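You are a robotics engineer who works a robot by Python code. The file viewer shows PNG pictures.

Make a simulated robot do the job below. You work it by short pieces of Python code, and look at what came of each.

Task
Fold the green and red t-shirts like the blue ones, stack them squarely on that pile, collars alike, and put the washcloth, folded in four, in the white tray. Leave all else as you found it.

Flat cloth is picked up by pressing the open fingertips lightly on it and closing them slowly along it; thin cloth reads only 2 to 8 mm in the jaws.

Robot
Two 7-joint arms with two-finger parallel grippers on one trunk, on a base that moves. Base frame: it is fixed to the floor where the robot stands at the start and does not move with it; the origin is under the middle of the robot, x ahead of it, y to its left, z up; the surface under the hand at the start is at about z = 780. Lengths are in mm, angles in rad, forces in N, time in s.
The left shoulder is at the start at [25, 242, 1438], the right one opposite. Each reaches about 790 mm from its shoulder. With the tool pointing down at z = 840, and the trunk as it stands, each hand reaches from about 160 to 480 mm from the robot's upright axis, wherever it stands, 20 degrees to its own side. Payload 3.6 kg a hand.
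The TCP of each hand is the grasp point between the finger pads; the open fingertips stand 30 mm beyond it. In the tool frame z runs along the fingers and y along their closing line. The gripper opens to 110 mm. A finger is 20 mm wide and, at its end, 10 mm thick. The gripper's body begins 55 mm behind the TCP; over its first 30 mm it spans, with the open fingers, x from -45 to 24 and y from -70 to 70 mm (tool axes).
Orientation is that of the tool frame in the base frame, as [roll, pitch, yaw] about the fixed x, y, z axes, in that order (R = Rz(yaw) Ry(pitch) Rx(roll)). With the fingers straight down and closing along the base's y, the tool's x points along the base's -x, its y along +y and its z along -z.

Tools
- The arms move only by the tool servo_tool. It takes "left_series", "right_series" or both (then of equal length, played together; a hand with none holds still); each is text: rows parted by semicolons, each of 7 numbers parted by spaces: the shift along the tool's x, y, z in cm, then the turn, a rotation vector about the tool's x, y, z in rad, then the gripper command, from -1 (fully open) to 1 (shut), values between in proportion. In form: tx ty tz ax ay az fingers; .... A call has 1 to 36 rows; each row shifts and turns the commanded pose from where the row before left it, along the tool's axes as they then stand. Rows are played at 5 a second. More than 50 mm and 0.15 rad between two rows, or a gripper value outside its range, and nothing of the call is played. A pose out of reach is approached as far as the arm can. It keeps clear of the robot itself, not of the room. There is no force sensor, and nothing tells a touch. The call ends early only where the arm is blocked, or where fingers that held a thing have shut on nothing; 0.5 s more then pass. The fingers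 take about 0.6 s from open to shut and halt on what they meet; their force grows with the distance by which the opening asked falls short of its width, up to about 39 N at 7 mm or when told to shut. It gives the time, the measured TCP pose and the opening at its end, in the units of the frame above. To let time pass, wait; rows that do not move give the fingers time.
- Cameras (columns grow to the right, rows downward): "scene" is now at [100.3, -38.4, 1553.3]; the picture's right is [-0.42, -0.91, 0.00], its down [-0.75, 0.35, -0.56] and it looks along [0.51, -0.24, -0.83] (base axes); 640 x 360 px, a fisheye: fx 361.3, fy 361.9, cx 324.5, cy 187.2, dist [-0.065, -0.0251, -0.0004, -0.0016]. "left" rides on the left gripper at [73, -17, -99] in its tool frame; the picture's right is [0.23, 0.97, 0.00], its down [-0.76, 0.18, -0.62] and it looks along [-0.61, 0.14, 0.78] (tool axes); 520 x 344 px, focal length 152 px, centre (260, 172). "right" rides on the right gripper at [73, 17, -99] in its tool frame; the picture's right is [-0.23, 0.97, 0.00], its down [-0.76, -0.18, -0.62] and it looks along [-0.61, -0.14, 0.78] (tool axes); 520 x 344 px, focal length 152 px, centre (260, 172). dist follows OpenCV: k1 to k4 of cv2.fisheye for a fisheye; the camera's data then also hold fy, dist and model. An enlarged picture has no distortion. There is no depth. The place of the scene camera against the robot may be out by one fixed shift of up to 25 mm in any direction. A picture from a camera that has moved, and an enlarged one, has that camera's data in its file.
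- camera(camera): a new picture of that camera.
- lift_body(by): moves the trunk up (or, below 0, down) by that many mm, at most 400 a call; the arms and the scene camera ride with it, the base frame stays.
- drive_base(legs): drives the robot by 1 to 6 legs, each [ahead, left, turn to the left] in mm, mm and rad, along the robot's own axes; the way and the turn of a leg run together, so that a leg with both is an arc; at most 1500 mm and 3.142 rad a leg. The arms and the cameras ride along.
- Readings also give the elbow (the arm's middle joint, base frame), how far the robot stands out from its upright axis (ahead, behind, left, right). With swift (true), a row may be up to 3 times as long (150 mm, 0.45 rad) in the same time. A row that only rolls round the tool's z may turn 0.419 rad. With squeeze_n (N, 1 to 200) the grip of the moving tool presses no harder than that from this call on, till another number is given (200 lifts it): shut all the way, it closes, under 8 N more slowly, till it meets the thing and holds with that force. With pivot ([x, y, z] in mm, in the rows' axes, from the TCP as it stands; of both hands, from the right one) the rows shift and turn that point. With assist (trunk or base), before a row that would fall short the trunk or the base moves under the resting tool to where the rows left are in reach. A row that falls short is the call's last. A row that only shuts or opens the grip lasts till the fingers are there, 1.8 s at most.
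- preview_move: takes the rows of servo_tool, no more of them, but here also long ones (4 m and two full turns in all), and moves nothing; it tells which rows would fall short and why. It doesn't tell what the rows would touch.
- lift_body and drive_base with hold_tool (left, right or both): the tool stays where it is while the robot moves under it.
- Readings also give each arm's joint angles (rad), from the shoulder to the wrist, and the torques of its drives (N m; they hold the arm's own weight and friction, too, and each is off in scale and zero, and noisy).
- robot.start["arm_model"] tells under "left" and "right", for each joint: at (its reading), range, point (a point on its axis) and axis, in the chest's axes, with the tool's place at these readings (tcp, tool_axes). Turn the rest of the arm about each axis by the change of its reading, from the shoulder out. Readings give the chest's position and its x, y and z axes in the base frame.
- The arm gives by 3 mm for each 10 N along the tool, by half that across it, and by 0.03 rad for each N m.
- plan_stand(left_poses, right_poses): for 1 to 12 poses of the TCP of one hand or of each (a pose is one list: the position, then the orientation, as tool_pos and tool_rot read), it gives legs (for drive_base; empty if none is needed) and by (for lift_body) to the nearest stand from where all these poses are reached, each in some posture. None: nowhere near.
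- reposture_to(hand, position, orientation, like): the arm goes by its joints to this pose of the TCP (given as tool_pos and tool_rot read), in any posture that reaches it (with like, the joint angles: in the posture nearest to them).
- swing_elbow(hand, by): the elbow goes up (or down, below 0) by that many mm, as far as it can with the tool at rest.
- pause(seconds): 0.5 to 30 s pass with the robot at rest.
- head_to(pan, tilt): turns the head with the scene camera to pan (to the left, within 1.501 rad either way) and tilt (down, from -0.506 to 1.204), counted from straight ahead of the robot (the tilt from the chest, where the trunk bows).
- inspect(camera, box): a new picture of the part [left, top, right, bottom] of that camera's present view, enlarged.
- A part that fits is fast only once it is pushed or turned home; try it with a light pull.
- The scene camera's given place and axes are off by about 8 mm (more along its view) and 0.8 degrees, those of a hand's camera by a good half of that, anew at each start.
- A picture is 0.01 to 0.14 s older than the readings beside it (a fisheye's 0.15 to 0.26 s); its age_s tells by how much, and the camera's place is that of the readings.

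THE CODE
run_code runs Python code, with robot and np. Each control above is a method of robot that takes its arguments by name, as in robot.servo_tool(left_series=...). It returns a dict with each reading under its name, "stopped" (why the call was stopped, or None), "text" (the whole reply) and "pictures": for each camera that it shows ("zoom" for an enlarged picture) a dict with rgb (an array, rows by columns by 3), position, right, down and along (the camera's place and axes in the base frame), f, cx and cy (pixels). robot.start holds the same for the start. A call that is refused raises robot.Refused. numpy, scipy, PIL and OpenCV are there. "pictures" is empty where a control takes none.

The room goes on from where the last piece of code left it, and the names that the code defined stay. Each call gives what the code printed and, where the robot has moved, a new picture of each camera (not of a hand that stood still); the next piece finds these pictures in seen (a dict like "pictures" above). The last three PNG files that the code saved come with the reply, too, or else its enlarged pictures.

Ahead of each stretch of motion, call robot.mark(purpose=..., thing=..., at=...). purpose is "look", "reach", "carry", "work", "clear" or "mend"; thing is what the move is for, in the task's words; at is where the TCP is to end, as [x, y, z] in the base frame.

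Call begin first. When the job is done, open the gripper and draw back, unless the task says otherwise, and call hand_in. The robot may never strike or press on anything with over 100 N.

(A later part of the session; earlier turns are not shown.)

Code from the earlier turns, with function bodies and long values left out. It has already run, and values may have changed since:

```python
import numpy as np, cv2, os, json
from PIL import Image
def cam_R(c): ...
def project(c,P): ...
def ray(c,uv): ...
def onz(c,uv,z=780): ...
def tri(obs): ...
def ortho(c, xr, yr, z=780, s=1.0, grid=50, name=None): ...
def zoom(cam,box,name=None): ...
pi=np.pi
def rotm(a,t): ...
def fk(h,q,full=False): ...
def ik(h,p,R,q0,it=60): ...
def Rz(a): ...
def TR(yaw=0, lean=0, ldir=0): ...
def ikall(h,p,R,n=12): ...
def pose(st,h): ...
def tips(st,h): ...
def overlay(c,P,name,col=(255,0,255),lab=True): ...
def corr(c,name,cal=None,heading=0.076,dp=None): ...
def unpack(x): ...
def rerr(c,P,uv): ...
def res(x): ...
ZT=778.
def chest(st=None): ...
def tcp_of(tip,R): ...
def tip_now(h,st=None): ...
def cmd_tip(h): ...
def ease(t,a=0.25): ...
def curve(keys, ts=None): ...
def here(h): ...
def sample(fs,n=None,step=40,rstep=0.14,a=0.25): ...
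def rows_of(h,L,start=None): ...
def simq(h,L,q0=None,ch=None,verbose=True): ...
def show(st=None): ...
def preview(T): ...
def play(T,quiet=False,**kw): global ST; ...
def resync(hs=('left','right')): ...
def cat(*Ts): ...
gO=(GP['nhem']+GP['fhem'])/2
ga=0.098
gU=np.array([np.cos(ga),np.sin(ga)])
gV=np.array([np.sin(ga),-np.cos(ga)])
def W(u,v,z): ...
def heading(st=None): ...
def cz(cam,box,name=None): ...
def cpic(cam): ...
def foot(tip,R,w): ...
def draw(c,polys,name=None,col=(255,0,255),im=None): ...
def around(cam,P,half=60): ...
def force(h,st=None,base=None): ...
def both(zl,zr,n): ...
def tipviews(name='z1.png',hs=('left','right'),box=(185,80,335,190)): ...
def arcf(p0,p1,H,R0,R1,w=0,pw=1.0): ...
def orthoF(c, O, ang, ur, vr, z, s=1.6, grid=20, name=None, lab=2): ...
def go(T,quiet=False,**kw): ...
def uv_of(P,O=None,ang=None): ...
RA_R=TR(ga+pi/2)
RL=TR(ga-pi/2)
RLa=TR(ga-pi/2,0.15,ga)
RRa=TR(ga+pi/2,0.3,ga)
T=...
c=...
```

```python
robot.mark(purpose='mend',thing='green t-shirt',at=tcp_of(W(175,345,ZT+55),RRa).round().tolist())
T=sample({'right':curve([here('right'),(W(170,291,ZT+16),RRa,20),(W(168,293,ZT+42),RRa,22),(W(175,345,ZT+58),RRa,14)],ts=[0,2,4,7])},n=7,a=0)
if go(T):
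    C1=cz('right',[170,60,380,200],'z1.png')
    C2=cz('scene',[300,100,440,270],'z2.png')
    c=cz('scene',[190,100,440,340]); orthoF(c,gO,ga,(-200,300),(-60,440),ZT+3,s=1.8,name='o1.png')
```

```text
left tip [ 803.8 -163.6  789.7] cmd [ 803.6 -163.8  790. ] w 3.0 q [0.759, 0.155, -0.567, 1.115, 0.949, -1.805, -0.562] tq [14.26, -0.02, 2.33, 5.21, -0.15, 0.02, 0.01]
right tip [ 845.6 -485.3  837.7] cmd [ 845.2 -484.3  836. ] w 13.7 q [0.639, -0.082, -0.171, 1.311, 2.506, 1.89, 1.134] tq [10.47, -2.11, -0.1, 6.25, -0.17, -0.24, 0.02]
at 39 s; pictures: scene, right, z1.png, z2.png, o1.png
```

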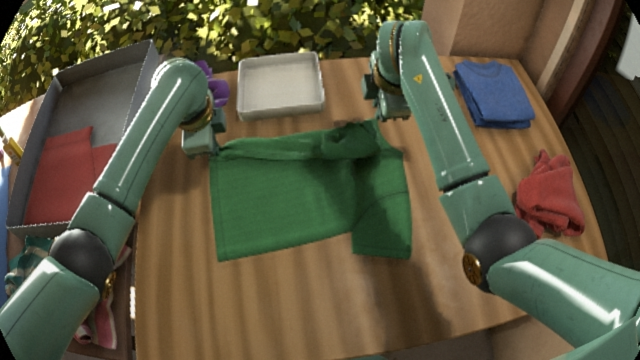

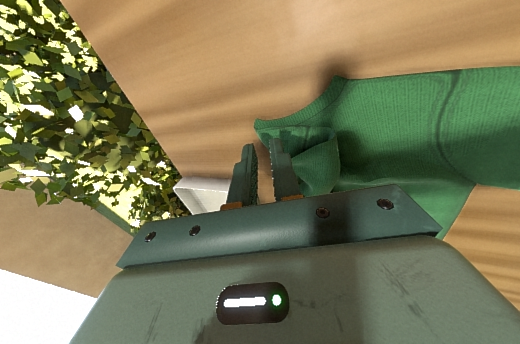

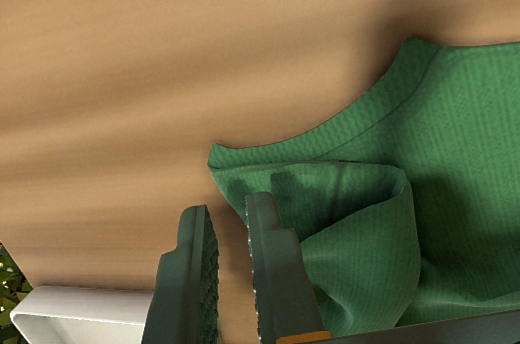

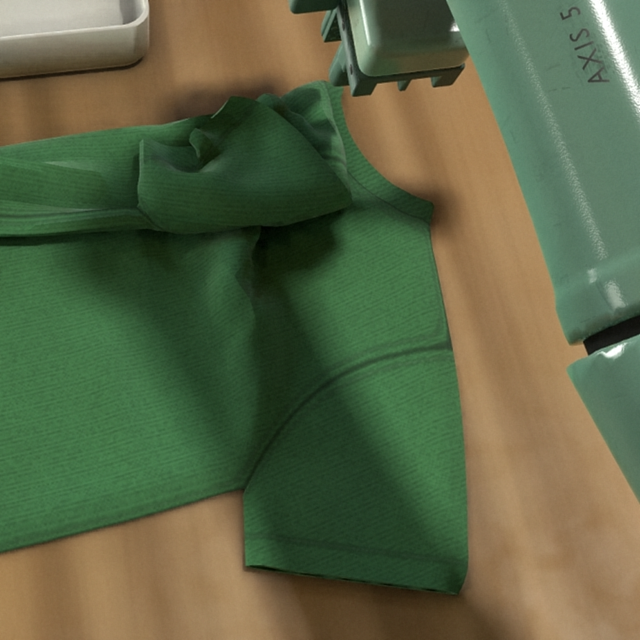

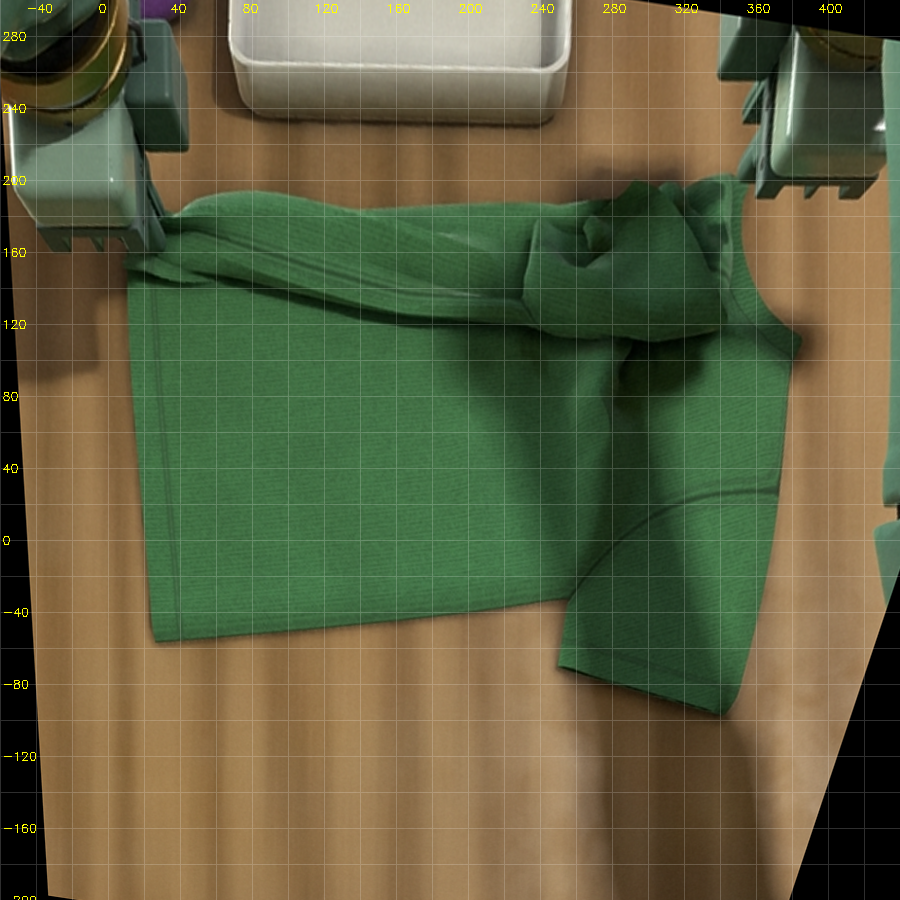

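```python
def look(box=(190,100,440,340),O=None,ang=None,ur=(-200,300),vr=(-60,440),z=None,s=1.8,name='o1.png'):
    c=cz('scene',box); orthoF(c,gO if O is None else O,ga if ang is None else ang,ur,vr,ZT+3 if z is None else z,s=s,name=name); return c
robot.mark(purpose='mend',thing='green t-shirt',at=tcp_of(W(164,394,ZT+4),RRa).round().tolist())
T=sample({'right':curve([here('right'),(W(184,345,ZT+25),RRa,0),(W(184,345,ZT+4),RRa,0)])},n=4)
go(T)
T=sample({'right':curve([here('right'),(W(164,394,ZT+4),RRa,0)])},n=6)
if go(T):
    C1=cz('right',[170,60,380,200],'z1.png'); c=look()
```

```text
left tip [ 803.6 -163.8  789.9] cmd [ 803.6 -163.8  790. ] w 3.0 q [0.759, 0.155, -0.567, 1.115, 0.949, -1.805, -0.562] tq [14.26, 0.48, 2.38, 5.21, -0.12, -0.01, 0.03]
right tip [ 853.9 -484.5  783.7] cmd [ 854.1 -483.4  782. ] w 0.0 q [0.649, -0.133, -0.084, 1.098, 2.553, 1.623, 1.206] tq [9.56, -2.23, -0.42, 5.87, -0.09, -0.19, 0.04]
left tip [ 803.8 -163.9  789.9] cmd [ 803.6 -163.8  790. ] w 3.0 q [0.759, 0.155, -0.567, 1.117, 0.949, -1.806, -0.562] tq [14.19, 0.84, 2.31, 5.37, -0.14, -0.02, 0.03]
right tip [ 839.5 -534.7  783.5] cmd [ 839.  -534.1  782. ] w 0.0 q [0.562, -0.08, -0.003, 1.25, 2.555, 1.695, 1.066] tq [9.9, -0.44, -0.53, 6.48, -0.08, -0.19, 0.04]
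at 42 s; pictures: scene, right, z1.png, o1.png
```

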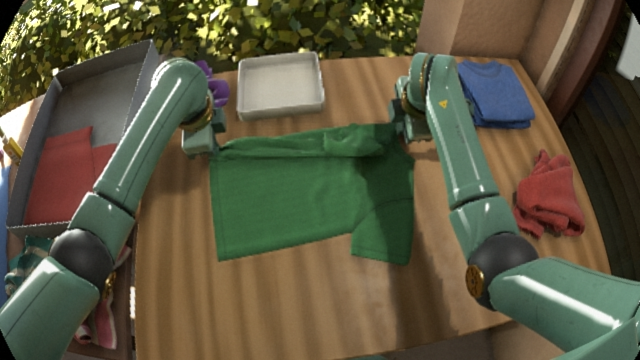

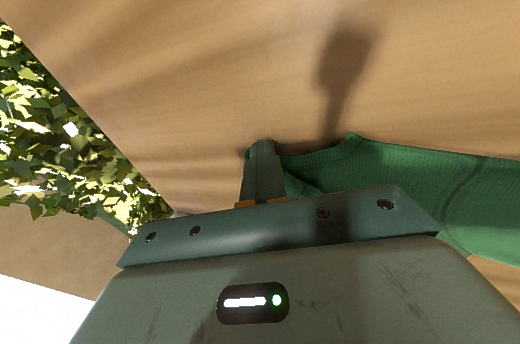

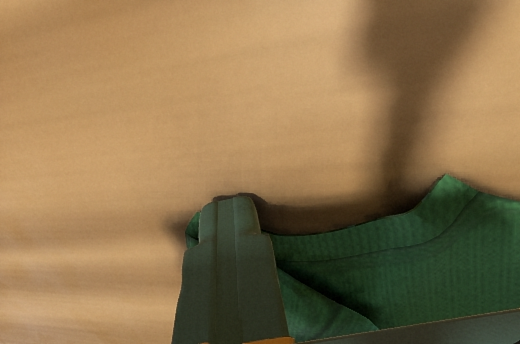

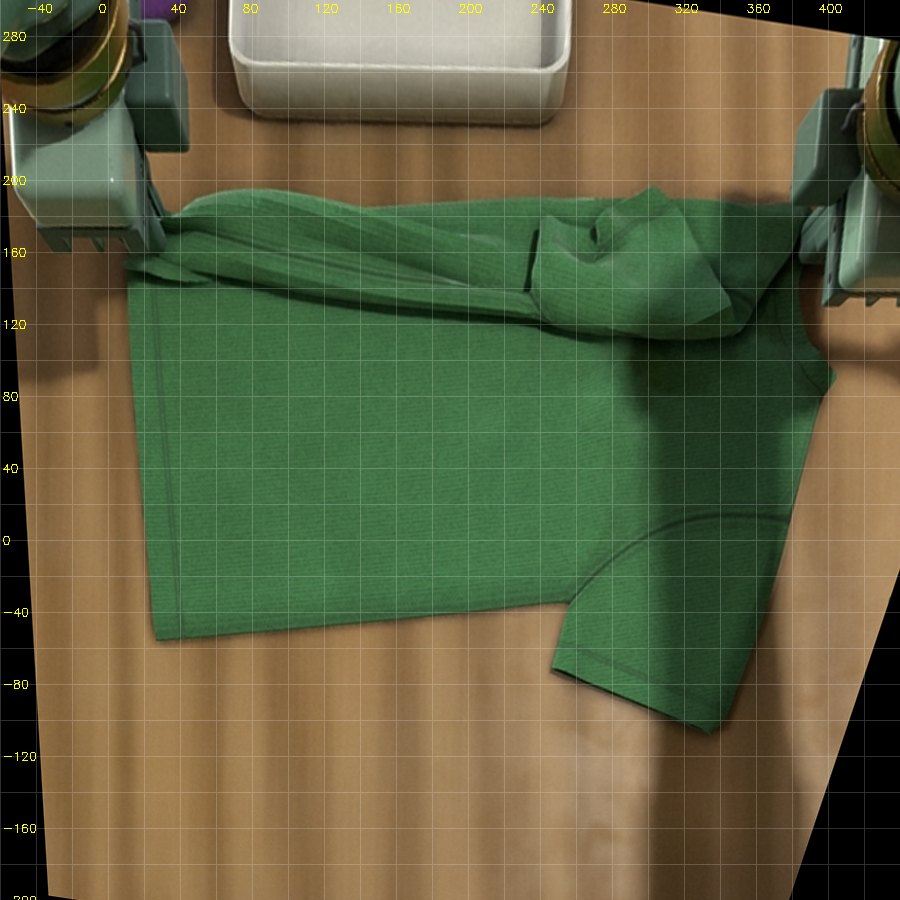

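```python
D0=cz('scene',[315,105,395,175],'z2.png')
robot.mark(purpose='mend',thing='green t-shirt',at=tcp_of(W(175,302,ZT+58),RRa).round().tolist())
T=sample({'right':curve([here('right'),(W(166,390,ZT+35),RRa,14),(W(175,302,ZT+58),RRa,30)],ts=[0,2,6])},n=6,a=0.1)
if go(T):
    D1=cz('right',[200,70,370,200],'z1.png')
```

```text
left tip [ 803.7 -163.9  789.8] cmd [ 803.6 -163.8  790. ] w 3.0 q [0.759, 0.155, -0.567, 1.117, 0.949, -1.806, -0.562] tq [14.14, 0.59, 2.51, 5.47, -0.09, -0.07, 0.04]
right tip [ 840.5 -441.9  837.4] cmd [ 841.  -441.5  836. ] w 30.0 q [0.648, -0.202, -0.15, 1.258, 2.396, 1.862, 1.164] tq [10.04, -2.85, -0.21, 6.51, 0.07, -0.34, -0.05]
at 44 s; pictures: scene, right, z2.png, z1.png
```

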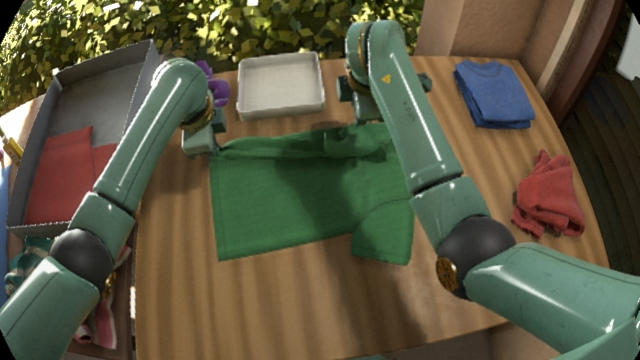

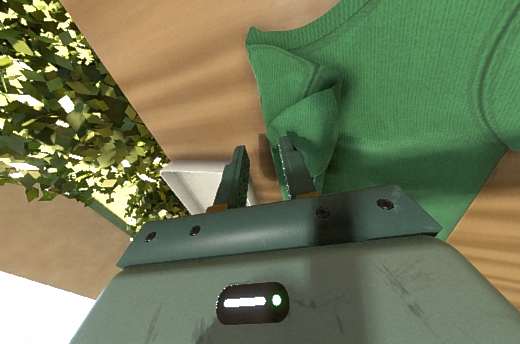

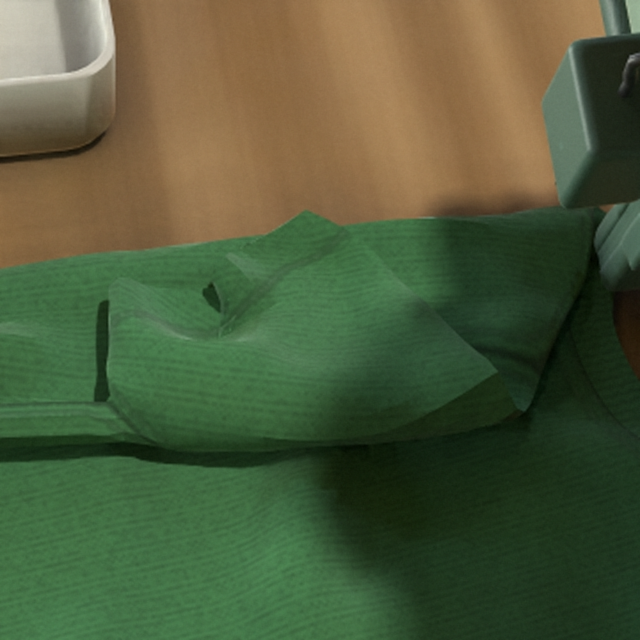

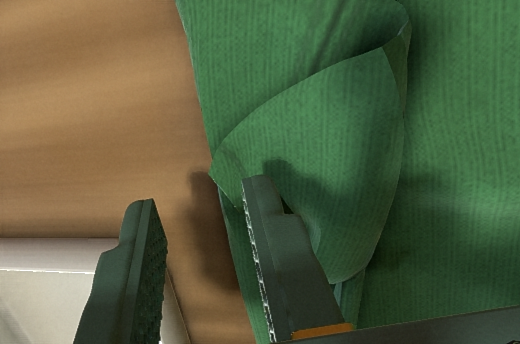

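```python
for nm,obs in [('tip',[(D0,(305,211)),(D1,(209,173))]),('kink',[(D0,(497,372)),(D1,(383,47))]),('stitch end',[(D0,(345,232)),(D1,(216,147))])]:
    P,e=tri(obs); print(nm,uv_of(P).round(0),(P[2]-ZT).round(0),np.round(e,1))
for h in (3,8,14,20): print(h,uv_of(onz(D0,(400,220),ZT+h)).round(0),uv_of(onz(D1,(200,110),ZT+h)).round(0),uv_of(onz(D1,(222,215),ZT+h)).round(0),uv_of(onz(D0,(250,236),ZT+h)).round(0))
```

```text
tip [182. 299.] 22.0 [0.3 0.3]
kink [115. 339.] 27.0 [0.9 0.9]
stitch end [177. 309.] 18.0 [1.4 1.4]
3 [189. 330.] [187. 320.] [188. 265.] [190. 285.]
8 [185. 329.] [185. 321.] [186. 268.] [186. 284.]
14 [180. 327.] [183. 323.] [184. 272.] [181. 283.]
20 [176. 326.] [181. 325.] [181. 275.] [177. 282.]
at 44 s; pictures: none, as the robot has not moved
```

```python
RRb=TR(ga+pi/2,0.2,ga)
T=sample({'right':curve([here('right'),(W(177,300,ZT+30),RRb,30),(W(177,300,ZT+12),RRb,30)])},n=4)
T=cat(T,{'right':[(W(176,300,ZT+12),RRb,w) for w in (22,14,7,0,0)]},sample({'right':curve([(W(176,300,ZT+12),RRb,0),(W(168,301,ZT+45),RRb,0)])},n=3))
if go(T):
    D1=cz('right',[200,70,370,200],'z1.png'); D0=cz('scene',[300,95,400,190],'z2.png')
```

```text
left tip [ 803.7 -163.7  789.9] cmd [ 803.6 -163.8  790. ] w 3.0 q [0.759, 0.155, -0.567, 1.117, 0.949, -1.806, -0.562] tq [14.05, 0.5, 2.37, 5.46, -0.13, -0.06, 0.06]
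right tip [ 834.  -442.1  824.7] cmd [ 833.9 -441.2  823. ] w 2.2 q [0.696, -0.197, -0.147, 1.154, 2.405, 1.913, 1.148] tq [10.4, -2.34, -0.21, 5.68, -0.1, -0.06, 0.03]
at 47 s; pictures: scene, right, z1.png, z2.png
```

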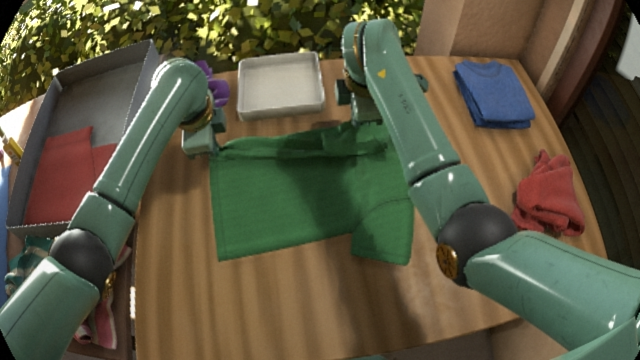

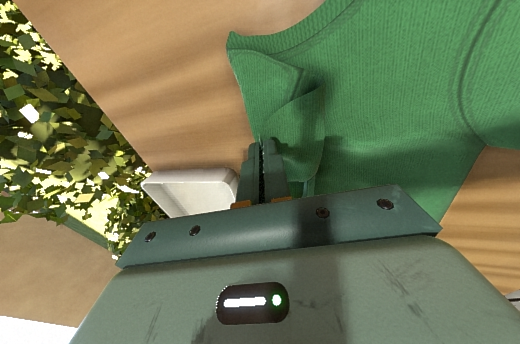

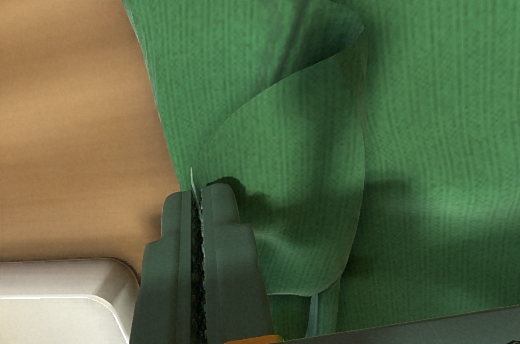

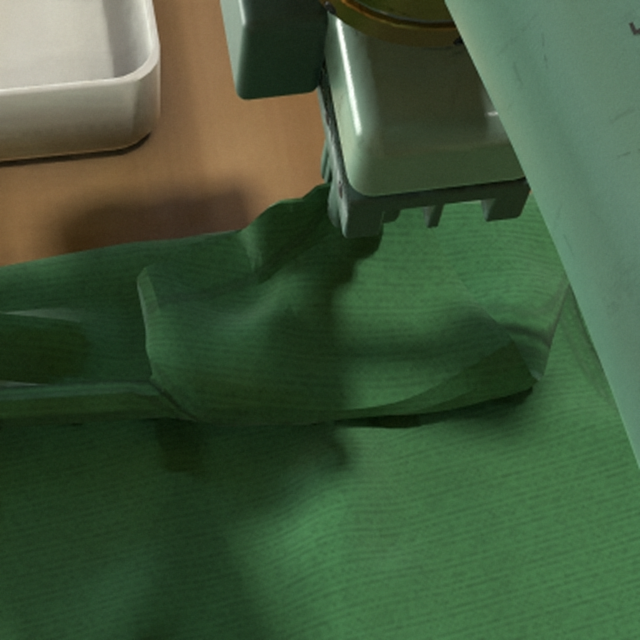

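```python
gO0,ga0=gO.copy(),ga
def setframe(O,a):
    global gO,ga,gU,gV
    gO=np.array(O[:2],float); ga=a; gU=np.array([np.cos(ga),np.sin(ga)]); gV=np.array([np.sin(ga),-np.cos(ga)])
setframe(W(93.4,13.3,0),ga0+0.092)
print(uv_of(cmd_tip('right')),uv_of(cmd_tip('left')))
RRc=TR(ga+pi/2,0.5,ga)
robot.mark(purpose='work',thing='green t-shirt',at=tcp_of(W(135,297,ZT+133),RRc).round().tolist())
T=sample({'right':curve([here('right'),(W(60,296,ZT+115),TR(ga+pi/2,0.25,ga),0),(W(85,297,ZT+152),TR(ga+pi/2,0.33,ga),0),(W(135,297,ZT+133),RRc,0)])},n=9,a=0.15)
if go(T):
    D1=cz('right',[130,30,400,210],'z1.png'); c=look(box=(190,70,440,310),ur=(-270,200))
```

```text
[ 47.853 293.337] [70.498 15.241]
left tip [ 803.8 -163.9  789.8] cmd [ 803.6 -163.8  790. ] w 3.0 q [0.759, 0.155, -0.567, 1.115, 0.949, -1.805, -0.562] tq [14.18, 0.67, 2.47, 5.04, -0.17, -0.02, 0.01]
right tip [ 920.1 -429.5  912.8] cmd [ 920.2 -428.3  911. ] w 2.2 q [0.833, -0.232, -0.072, 1.143, 2.48, 1.667, 1.119] tq [11.51, -3.36, -0.81, 6.76, -0.21, -0.38, -0.02]
at 50 s; pictures: scene, right, z1.png, o1.png
```

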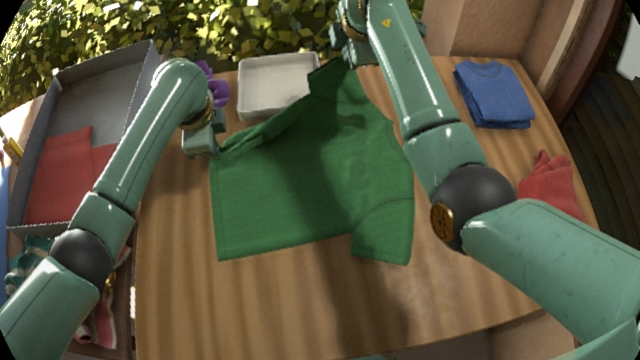

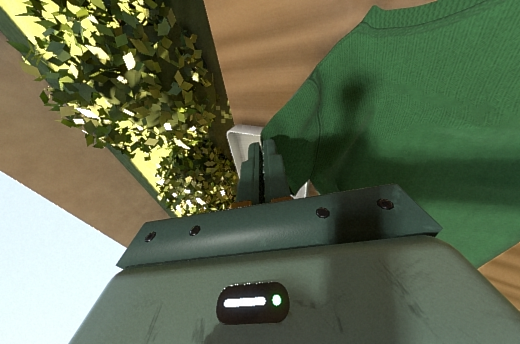

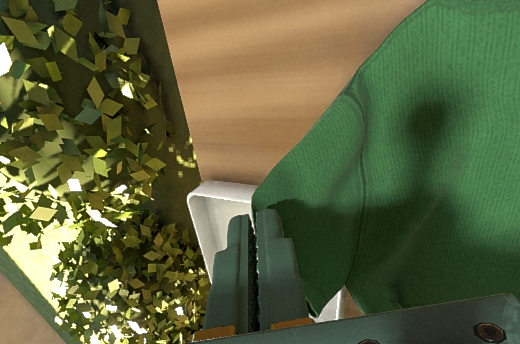

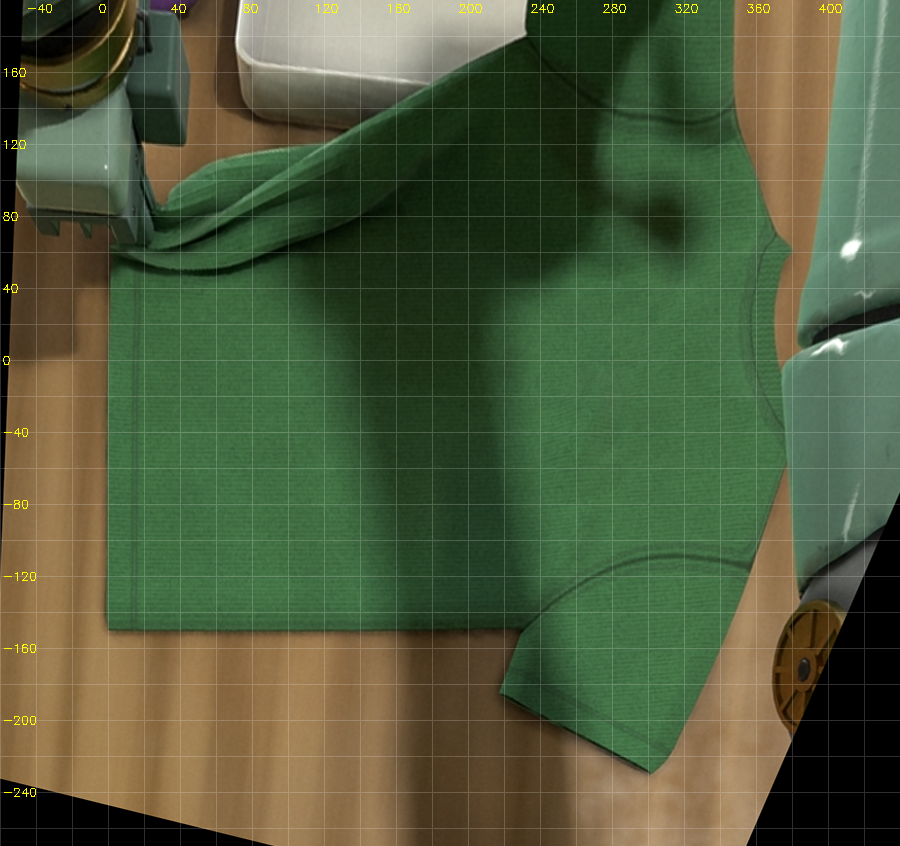

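```python
RL=TR(ga-pi/2); RLa=TR(ga-pi/2,0.1,ga)
robot.mark(purpose='mend',thing='green t-shirt',at=tcp_of(W(74,15,ZT+52),RLa).round().tolist())
T=sample({'left':curve([here('left'),(W(74,15,ZT+13),RLa,30),(W(74,15,ZT+52),RLa,32)],ts=[0,2,5])},n=5,a=0)
if go(T):
    E1=cz('left',[215,85,335,165],'z1.png'); E2=cz('scene',[200,105,280,180],'z2.png')
```

```text
left tip [ 807.3 -162.4  829.8] cmd [ 807.  -162.9  830. ] w 32.9 q [0.808, 0.126, -0.496, 1.145, 1.037, -2.023, -0.398] tq [15.22, -0.21, 1.98, 5.2, -0.07, -0.04, 0.02]
right tip [ 920.  -429.5  912.5] cmd [ 920.2 -428.3  911. ] w 2.2 q [0.833, -0.232, -0.072, 1.145, 2.48, 1.669, 1.119] tq [11.67, -2.59, -0.55, 6.88, -0.07, -0.29, -0.03]
at 52 s; pictures: scene, left, z1.png, z2.png
```

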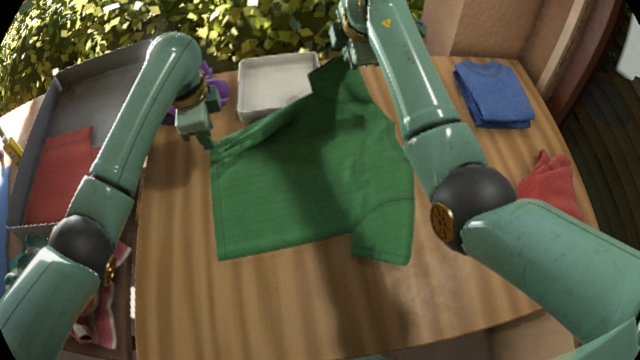

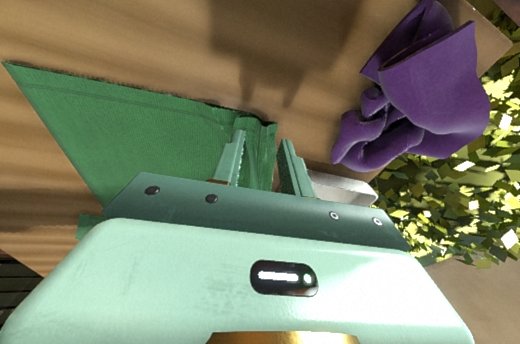

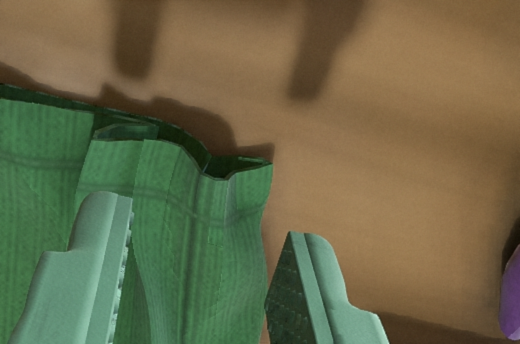

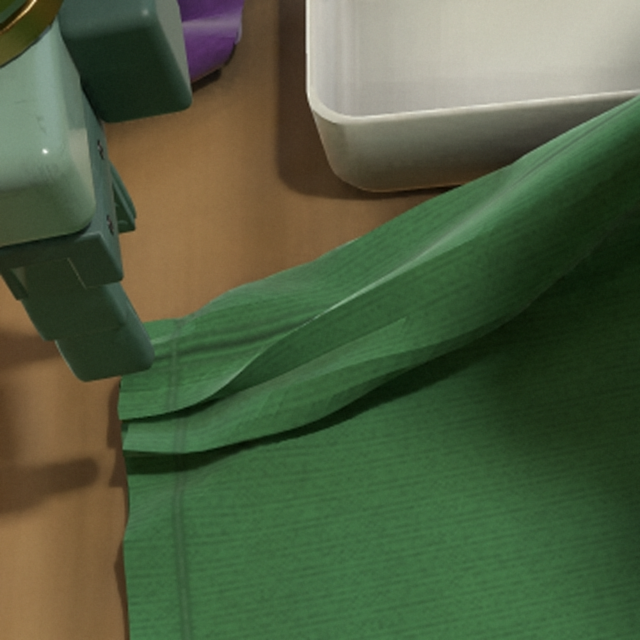

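```python
for nm,obs in [('seam',[(E1,(192,211)),(E2,(172,350))]),('outer',[(E1,(263,205)),(E2,(177,319))]),('p1',[(E1,(139,183)),(E2,(180,412))]),('p2',[(E1,(82,172)),(E2,(180,452))])]:
    P,e=tri(obs); print(nm,uv_of(P).round(0),(P[2]-ZT).round(0),np.round(e,1))
E3=cz('left',[225,102,285,142],'z1.png')
```

```text
seam [79. 23.] 15.0 [1.7 1.7]
outer [102.  23.] 1.0 [0.7 0.7]
p1 [64. 21.] 6.0 [1.5 1.5]
p2 [49. 20.] 8.0 [1.9 1.9]
at 52 s; pictures: z1.png
```

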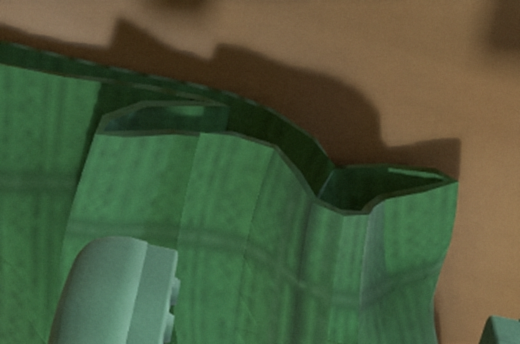

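```python
RLs=TR(ga-pi/2,0.35,ga)
robot.mark(purpose='mend',thing='green t-shirt',at=tcp_of(W(140,18,783.2),RLs).round().tolist())
T=cat(sample({'left':curve([here('left'),(W(87,18,ZT+26),RLs,0),(W(88,18,783.2),RLs,0)])},n=5),sample({'left':curve([(W(88,18,783.2),RLs,0),(W(140,18,783.2),RLs,0)])},n=6))
if go(T):
    E1=cz('left',[200,85,320,165],'z1.png'); c=look(box=(190,70,440,310),ur=(-270,200))
```

```text
left tip [ 872.7 -153.7  783.9] cmd [ 872.4 -153.4  783.2] w 0.0 q [0.881, 0.108, -0.646, 0.836, 0.724, -1.389, -0.639] tq [15.02, 0.37, 2.05, 5.41, -0.3, 0.16, 0.05]
right tip [ 919.8 -429.5  912.5] cmd [ 920.2 -428.3  911. ] w 2.2 q [0.833, -0.232, -0.072, 1.145, 2.48, 1.669, 1.119] tq [11.38, -2.94, -0.89, 6.82, 0.0, -0.29, 0.02]
at 54 s; pictures: scene, left, z1.png, o1.png
```

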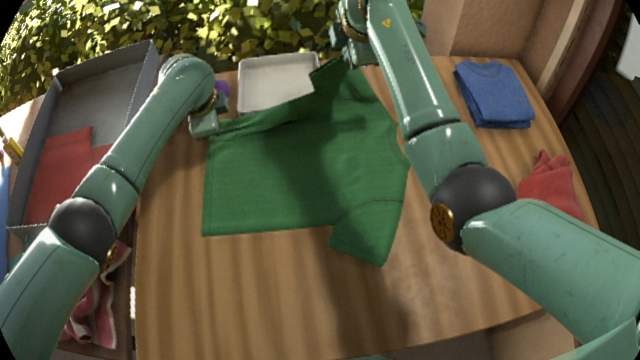

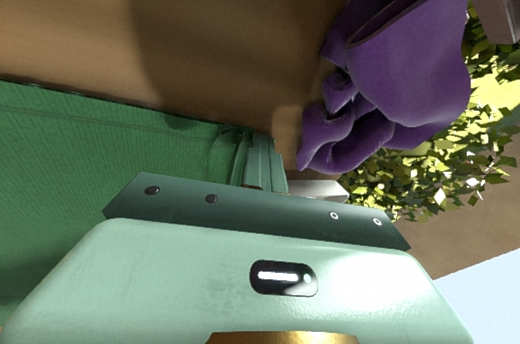

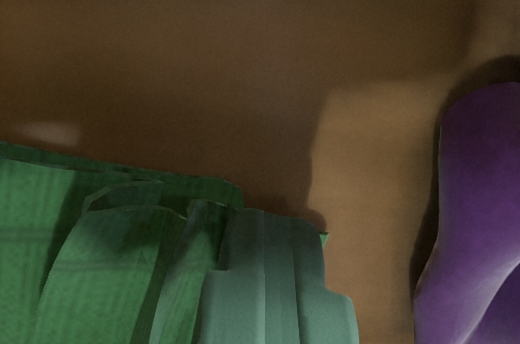

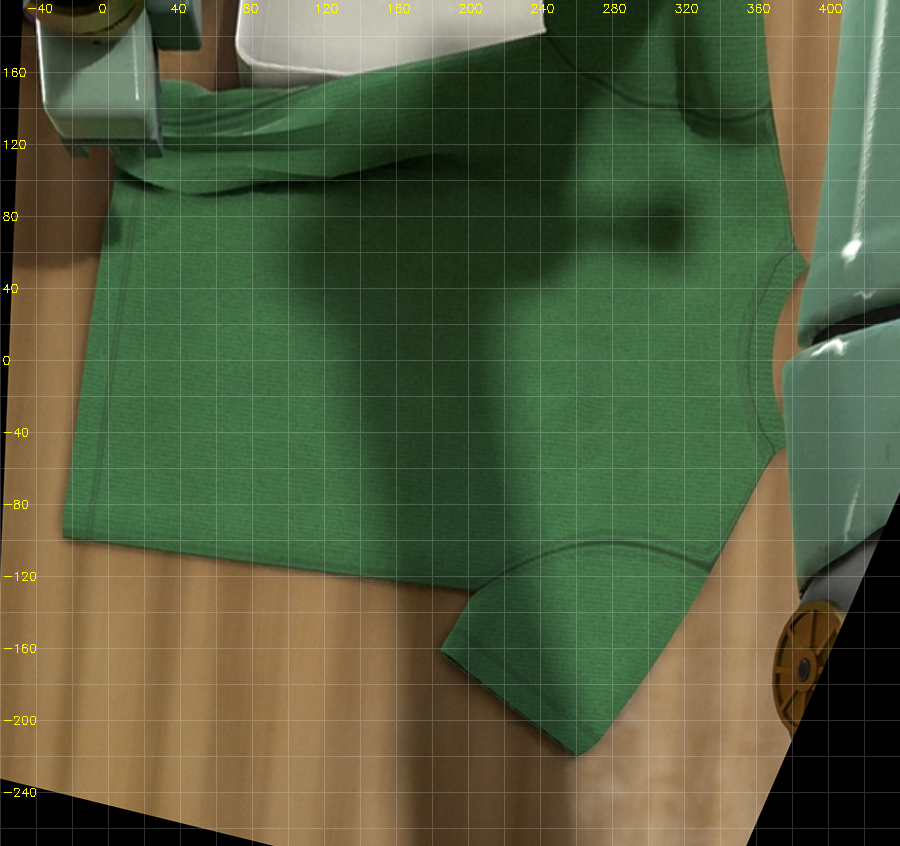

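```python
nh=onz(c,project(c,np.array([W(-98,-25,ZT+3)]))[0],ZT+3); na=W(-128,203,0)
d=(na-nh)[:2]; d/=np.linalg.norm(d); a_new=np.arctan2(d[0],-d[1]); Un=np.array([np.cos(a_new),np.sin(a_new)])
setframe(nh[:2]+149*Un,a_new); print(gO,ga,uv_of(cmd_tip('left')),uv_of(cmd_tip('right')))
RLb=TR(ga-pi/2,0.25,ga)
robot.mark(purpose='mend',thing='green t-shirt',at=tcp_of(W(62,25,ZT+60),RLb).round().tolist())
u0,v0=uv_of(cmd_tip('left'))
T=sample({'left':curve([here('left'),(W(u0,v0,ZT+38),RLs,0),(W(62,25,ZT+60),RLb,30)],ts=[0,2,4])},n=4,a=0.1)
if go(T):
    E1=cz('left',[205,85,335,185],'z1.png'); E2=cz('scene',[195,85,295,175],'z2.png')
```

```text
[ 779.357 -147.339] 0.05885081681564593 [92.505 11.534] [124.034 288.792]
left tip [ 843.  -168.7  838.3] cmd [ 842.7 -168.6  838. ] w 30.0 q [0.841, 0.143, -0.564, 1.126, 0.932, -1.801, -0.597] tq [14.61, 0.94, 2.53, 5.58, -0.2, 0.03, 0.05]
right tip [ 920.1 -429.6  912.5] cmd [ 920.2 -428.3  911. ] w 2.2 q [0.833, -0.232, -0.072, 1.145, 2.48, 1.669, 1.119] tq [11.51, -3.01, -0.9, 6.39, -0.03, -0.27, -0.02]
at 56 s; pictures: scene, left, z1.png, z2.png
```

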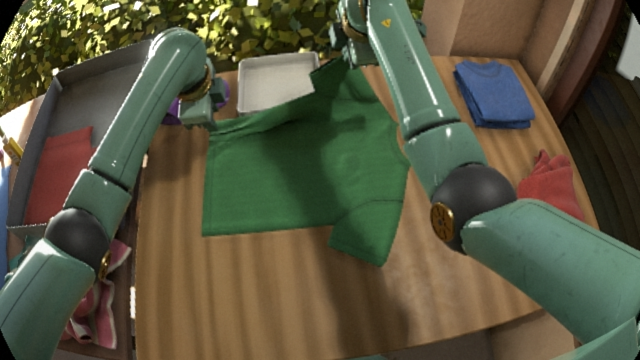

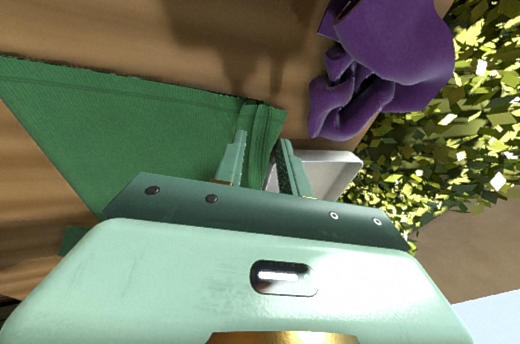

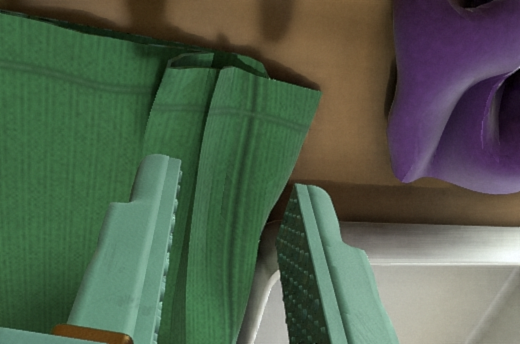

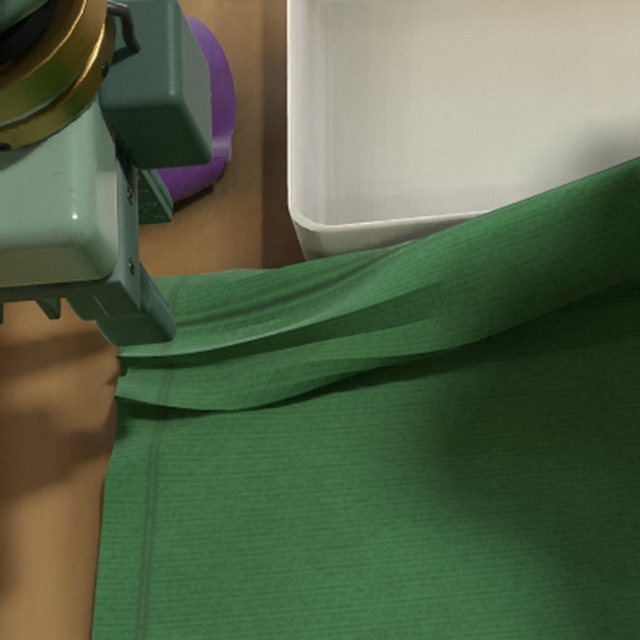

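```python
for nm,obs in [('p1 hem',[(E1,(221,68)),(E2,(120,357))]),('p1 st',[(E1,(208,112)),(E2,(167,357))]),('p2 hem',[(E1,(167,68)),(E2,(116,395))]),('p2 st',[(E1,(155,108)),(E2,(162,405))]),('outer st',[(E1,(305,128)),(E2,(181,278))])]:
    P,e=tri(obs); print(nm,uv_of(P).round(0),(P[2]-ZT).round(0),np.round(e,1))
def curve_match(c1,pts1,c2,pts2):
    p2=np.array(pts2,float); t=np.linspace(0,len(p2)-1,200); q=np.stack([np.interp(t,range(len(p2)),p2[:,i]) for i in (0,1)],1)
    for a in pts1:
        best=min((tri([(c1,a),(c2,b)]) for b in q),key=lambda r:r[1][0]); print('  ',uv_of(best[0]).round(0),(best[0][2]-ZT).round(0),round(best[1][0],1))
print('p1 crest'); curve_match(E2,[(200,352),(250,340),(300,327)],E1,[(208,112),(198,170),(190,230),(187,290),(187,340)])
print('seam'); curve_match(E2,[(200,326),(250,316),(300,300)],E1,[(252,114),(243,170),(236,230),(231,290),(229,340)])
E3=cz('left',[235,92,295,132],'z1.png')
```

```text
p1 hem [69.  5.] 10.0 [1. 1.]
p1 st [68. 20.] 8.0 [1.2 1.1]
p2 hem [50.  6.] 14.0 [0.6 0.6]
p2 st [48. 20.] 9.0 [0.1 0.1]
outer st [107.  23.] 4.0 [0.2 0.1]
p1 crest
   [65. 33.] 14.0 0.1
   [65. 51.] 18.0 0.1
   [66. 68.] 21.0 0.1
seam
   [86. 30.] 3.0 0.1
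   [87. 47.] 4.0 0.1
   [88. 65.] 9.0 0.1
at 56 s; pictures: z1.png
```

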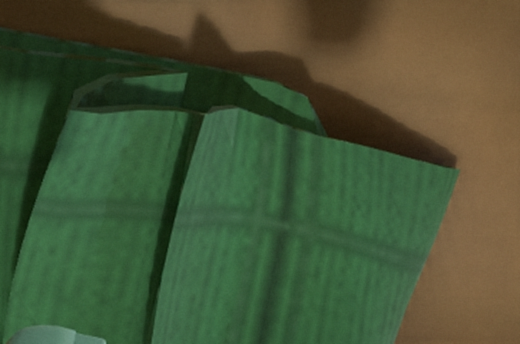

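```python
RLb=TR(ga-pi/2,0.18,ga)
robot.mark(purpose='mend',thing='green t-shirt',at=tcp_of(W(68,33,ZT+8),RLb).round().tolist())
T=sample({'left':curve([here('left'),(W(68,33,ZT+28),RLb,21),(W(68,33,ZT+8),RLb,21)])},n=4)
T=cat(T,{'left':[(W(67,33,ZT+8),RLb,w) for w in (14,7,0,0)]},sample({'left':curve([(W(67,33,ZT+8),RLb,0),(W(60,33,ZT+24),TR(ga-pi/2,0.3,ga),0)])},n=2))
if go(T):
    E3=cz('left',[220,95,300,150],'z1.png'); c=look(box=(190,70,440,310),ur=(-270,200))
```

```text
left tip [ 842.2 -176.6  802.8] cmd [ 841.2 -176.8  802. ] w 2.2 q [0.796, 0.143, -0.618, 1.087, 0.829, -1.613, -0.642] tq [14.53, 0.41, 2.36, 5.4, -0.25, 0.15, 0.07]
right tip [ 920.  -429.5  912.6] cmd [ 920.2 -428.3  911. ] w 2.2 q [0.833, -0.232, -0.072, 1.145, 2.48, 1.669, 1.119] tq [11.63, -2.74, -0.92, 6.52, -0.03, -0.35, 0.01]
at 59 s; pictures: scene, left, z1.png, o1.png
```

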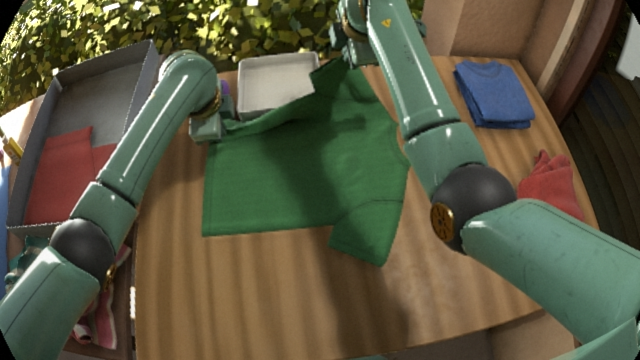

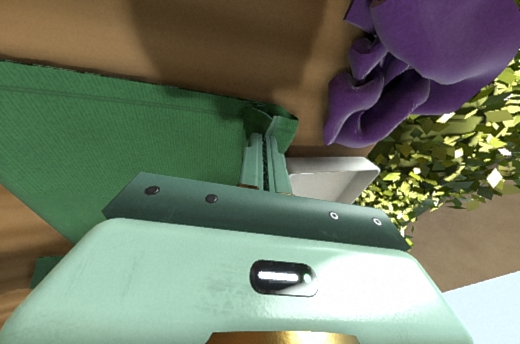

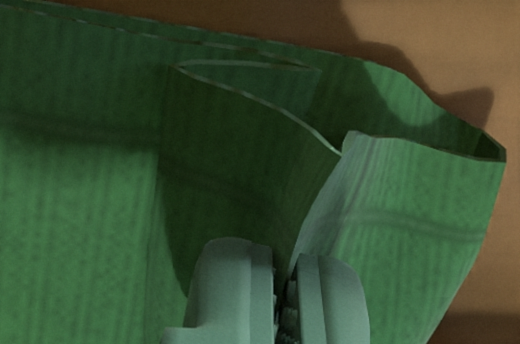

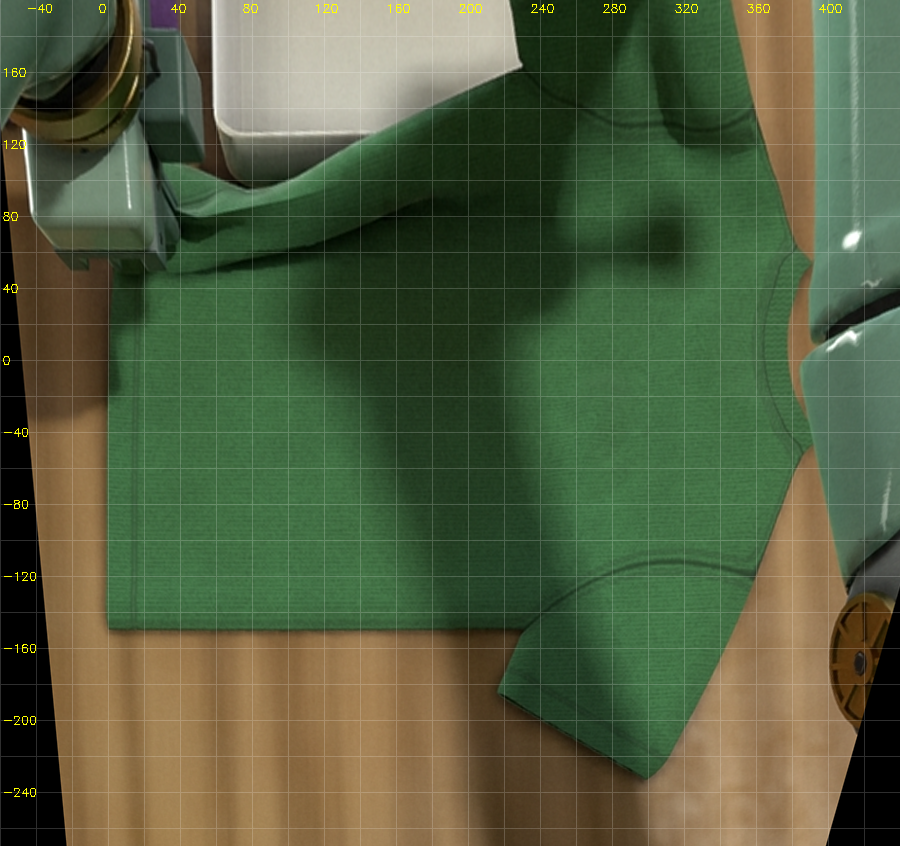

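```python
RL2=TR(ga-pi/2,0.7,ga); RR2=TR(ga+pi/2,0.7,ga)
robot.mark(purpose='work',thing='green t-shirt',at=tcp_of(W(-35,297,ZT+18),RR2).round().tolist())
T=sample({'left':curve([here('left'),(W(55,33,ZT+30),TR(ga-pi/2,0.45,ga),0),(W(42,33,ZT+27),RL2,0),(W(30,33,ZT+16),RL2,0)],ts=[0,1,2,3]),
 'right':curve([here('right'),(W(55,295,ZT+130),TR(ga+pi/2,0.55,ga),0),(W(-5,297,ZT+88),RR2,0),(W(-35,297,ZT+20),RR2,0)],ts=[0,1,2,3])},n=12,a=0.15)
if go(T):
    tipviews('z1.png',box=(160,50,360,180)); c=look(box=(190,90,440,330),ur=(-270,200))
```

```text
left tip [ 812.  -178.6  793.8] cmd [ 811.2 -178.5  794. ] w 2.2 q [0.497, 0.309, -0.716, 1.496, 0.379, -1.246, -0.487] tq [10.49, 1.41, 3.45, 5.9, -0.33, 0.14, 0.04]
right tip [ 761.9 -446.   799.4] cmd [ 761.9 -445.9  798. ] w 2.2 q [0.129, -0.077, -0.361, 1.721, 2.445, 1.318, 1.607] tq [5.53, -2.99, -0.19, 6.89, -0.3, -0.4, -0.09]
at 62 s; pictures: scene, right, left, z1.png, o1.png
```

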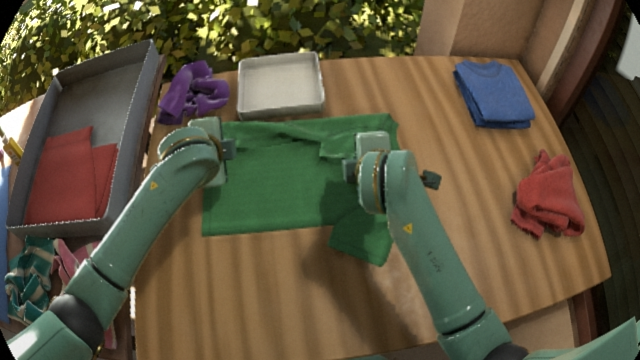

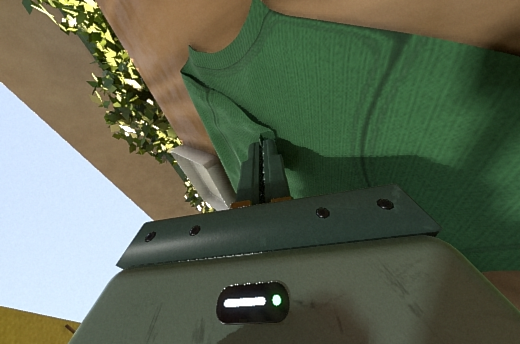

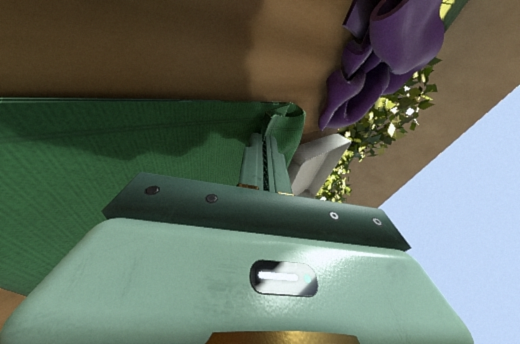

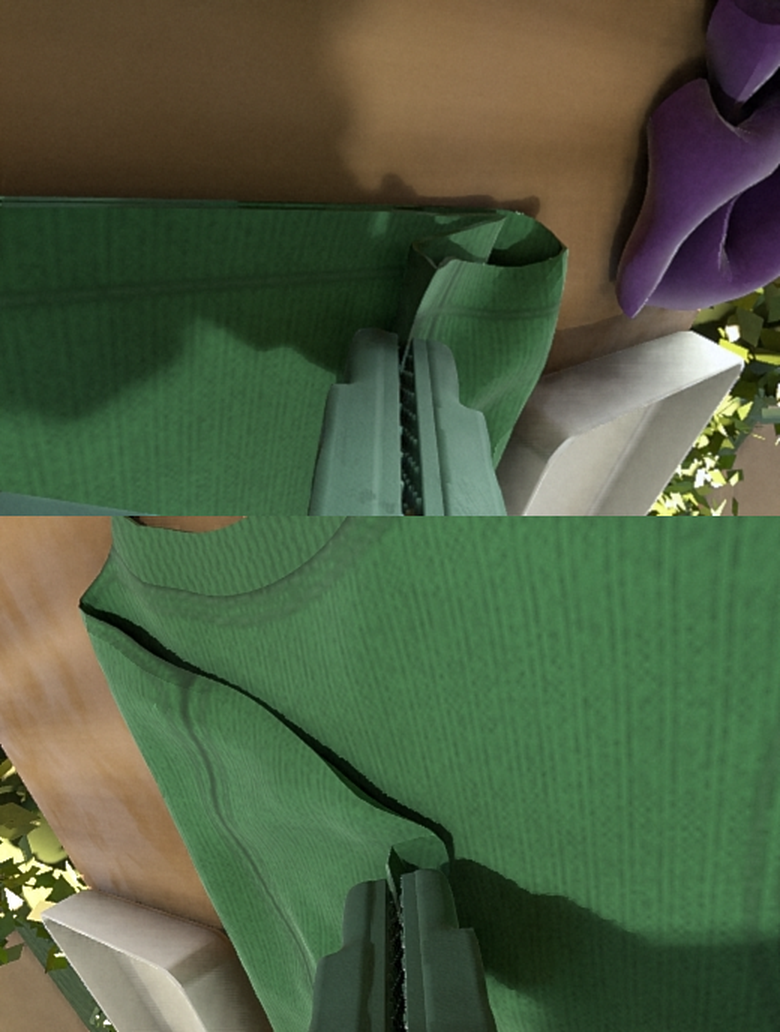

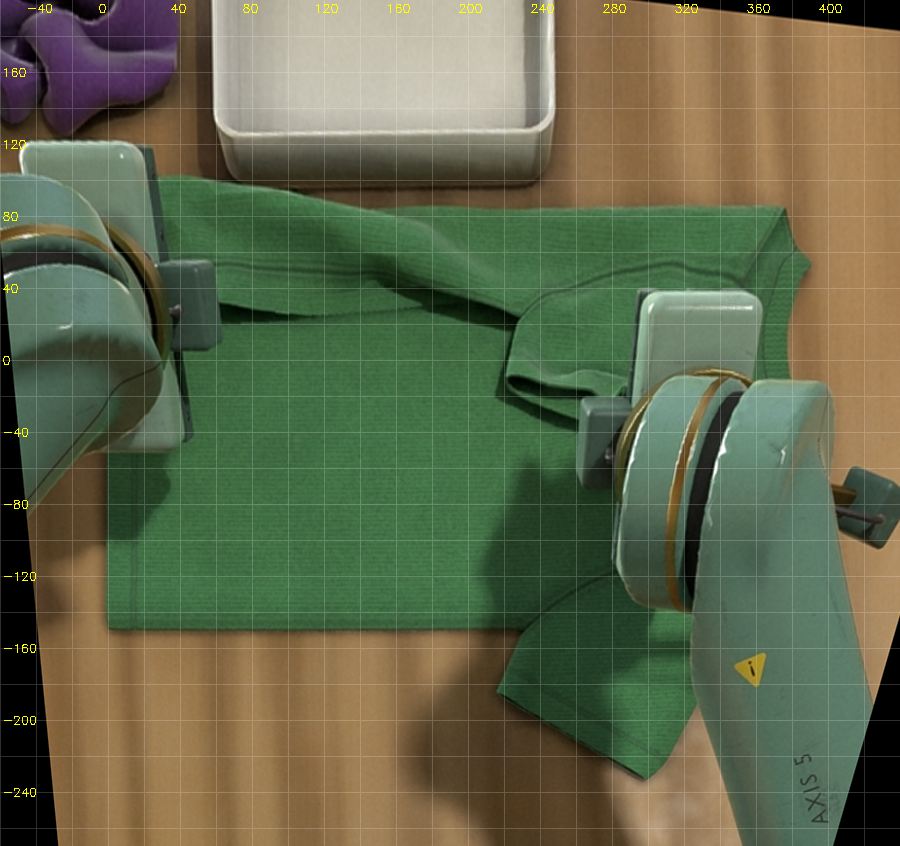

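```python
RL=TR(ga-pi/2); RR=TR(ga+pi/2)
robot.mark(purpose='work',thing='green t-shirt',at=tcp_of(W(-38,297,ZT+14),RR2).round().tolist())
T=sample({'left':curve([here('left'),(W(15,33,ZT+14),RL2,0)]),'right':curve([here('right'),(W(-38,297,ZT+14),RR2,0)])},n=2)
go(T,quiet=True)
robot.mark(purpose='reach',thing='green t-shirt',at=tcp_of(W(-222,296,ZT+35),RR).round().tolist())
fl=curve([here('left'),(W(11,33,ZT+17),RL2,14),(W(-14,33,ZT+19),RL2,14),(W(-75,25,ZT+50),TR(ga-pi/2,0.35,ga),26),(W(-139,20,ZT+35),RL,26)],ts=[0,2,4,7,10])
fr=curve([here('right'),(W(-42,297,ZT+17),RR2,14),(W(-66,297,ZT+19),RR2,14),(W(-140,297,ZT+55),TR(ga+pi/2,0.3,ga),28),(W(-222,296,ZT+35),RR,28)],ts=[0,2,4,7,10])
T=sample({'left':fl,'right':fr},n=11,a=0)
if go(T):
    ca=around('left',W(-139,20,ZT),50); cb_=around('right',W(-222,296,ZT),50)
    Image.fromarray(np.vstack([draw(ca,foot(W(-139,20,780),RL,26)),draw(cb_,foot(W(-222,296,780),RR,28))])).resize((780,1032),Image.LANCZOS).save('z1.png')
    c=look(box=(190,90,440,330),ur=(-270,200))
```

```text
left tip [ 642.2 -175.8  813.1] cmd [ 641.8 -175.5  813. ] w 26.6 q [0.344, 0.204, -0.424, 1.817, 1.314, -2.529, -0.089] tq [9.17, 0.23, 1.62, 5.19, 0.03, -0.19, 0.08]
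right tip [ 575.3 -456.4  813.1] cmd [ 575.2 -455.9  813. ] w 28.1 q [0.131, 0.099, -0.557, 2.047, 2.096, 2.702, 1.037] tq [4.89, -1.64, 0.71, 5.25, 0.19, -0.01, -0.02]
at 66 s; pictures: scene, right, left, z1.png, o1.png
```

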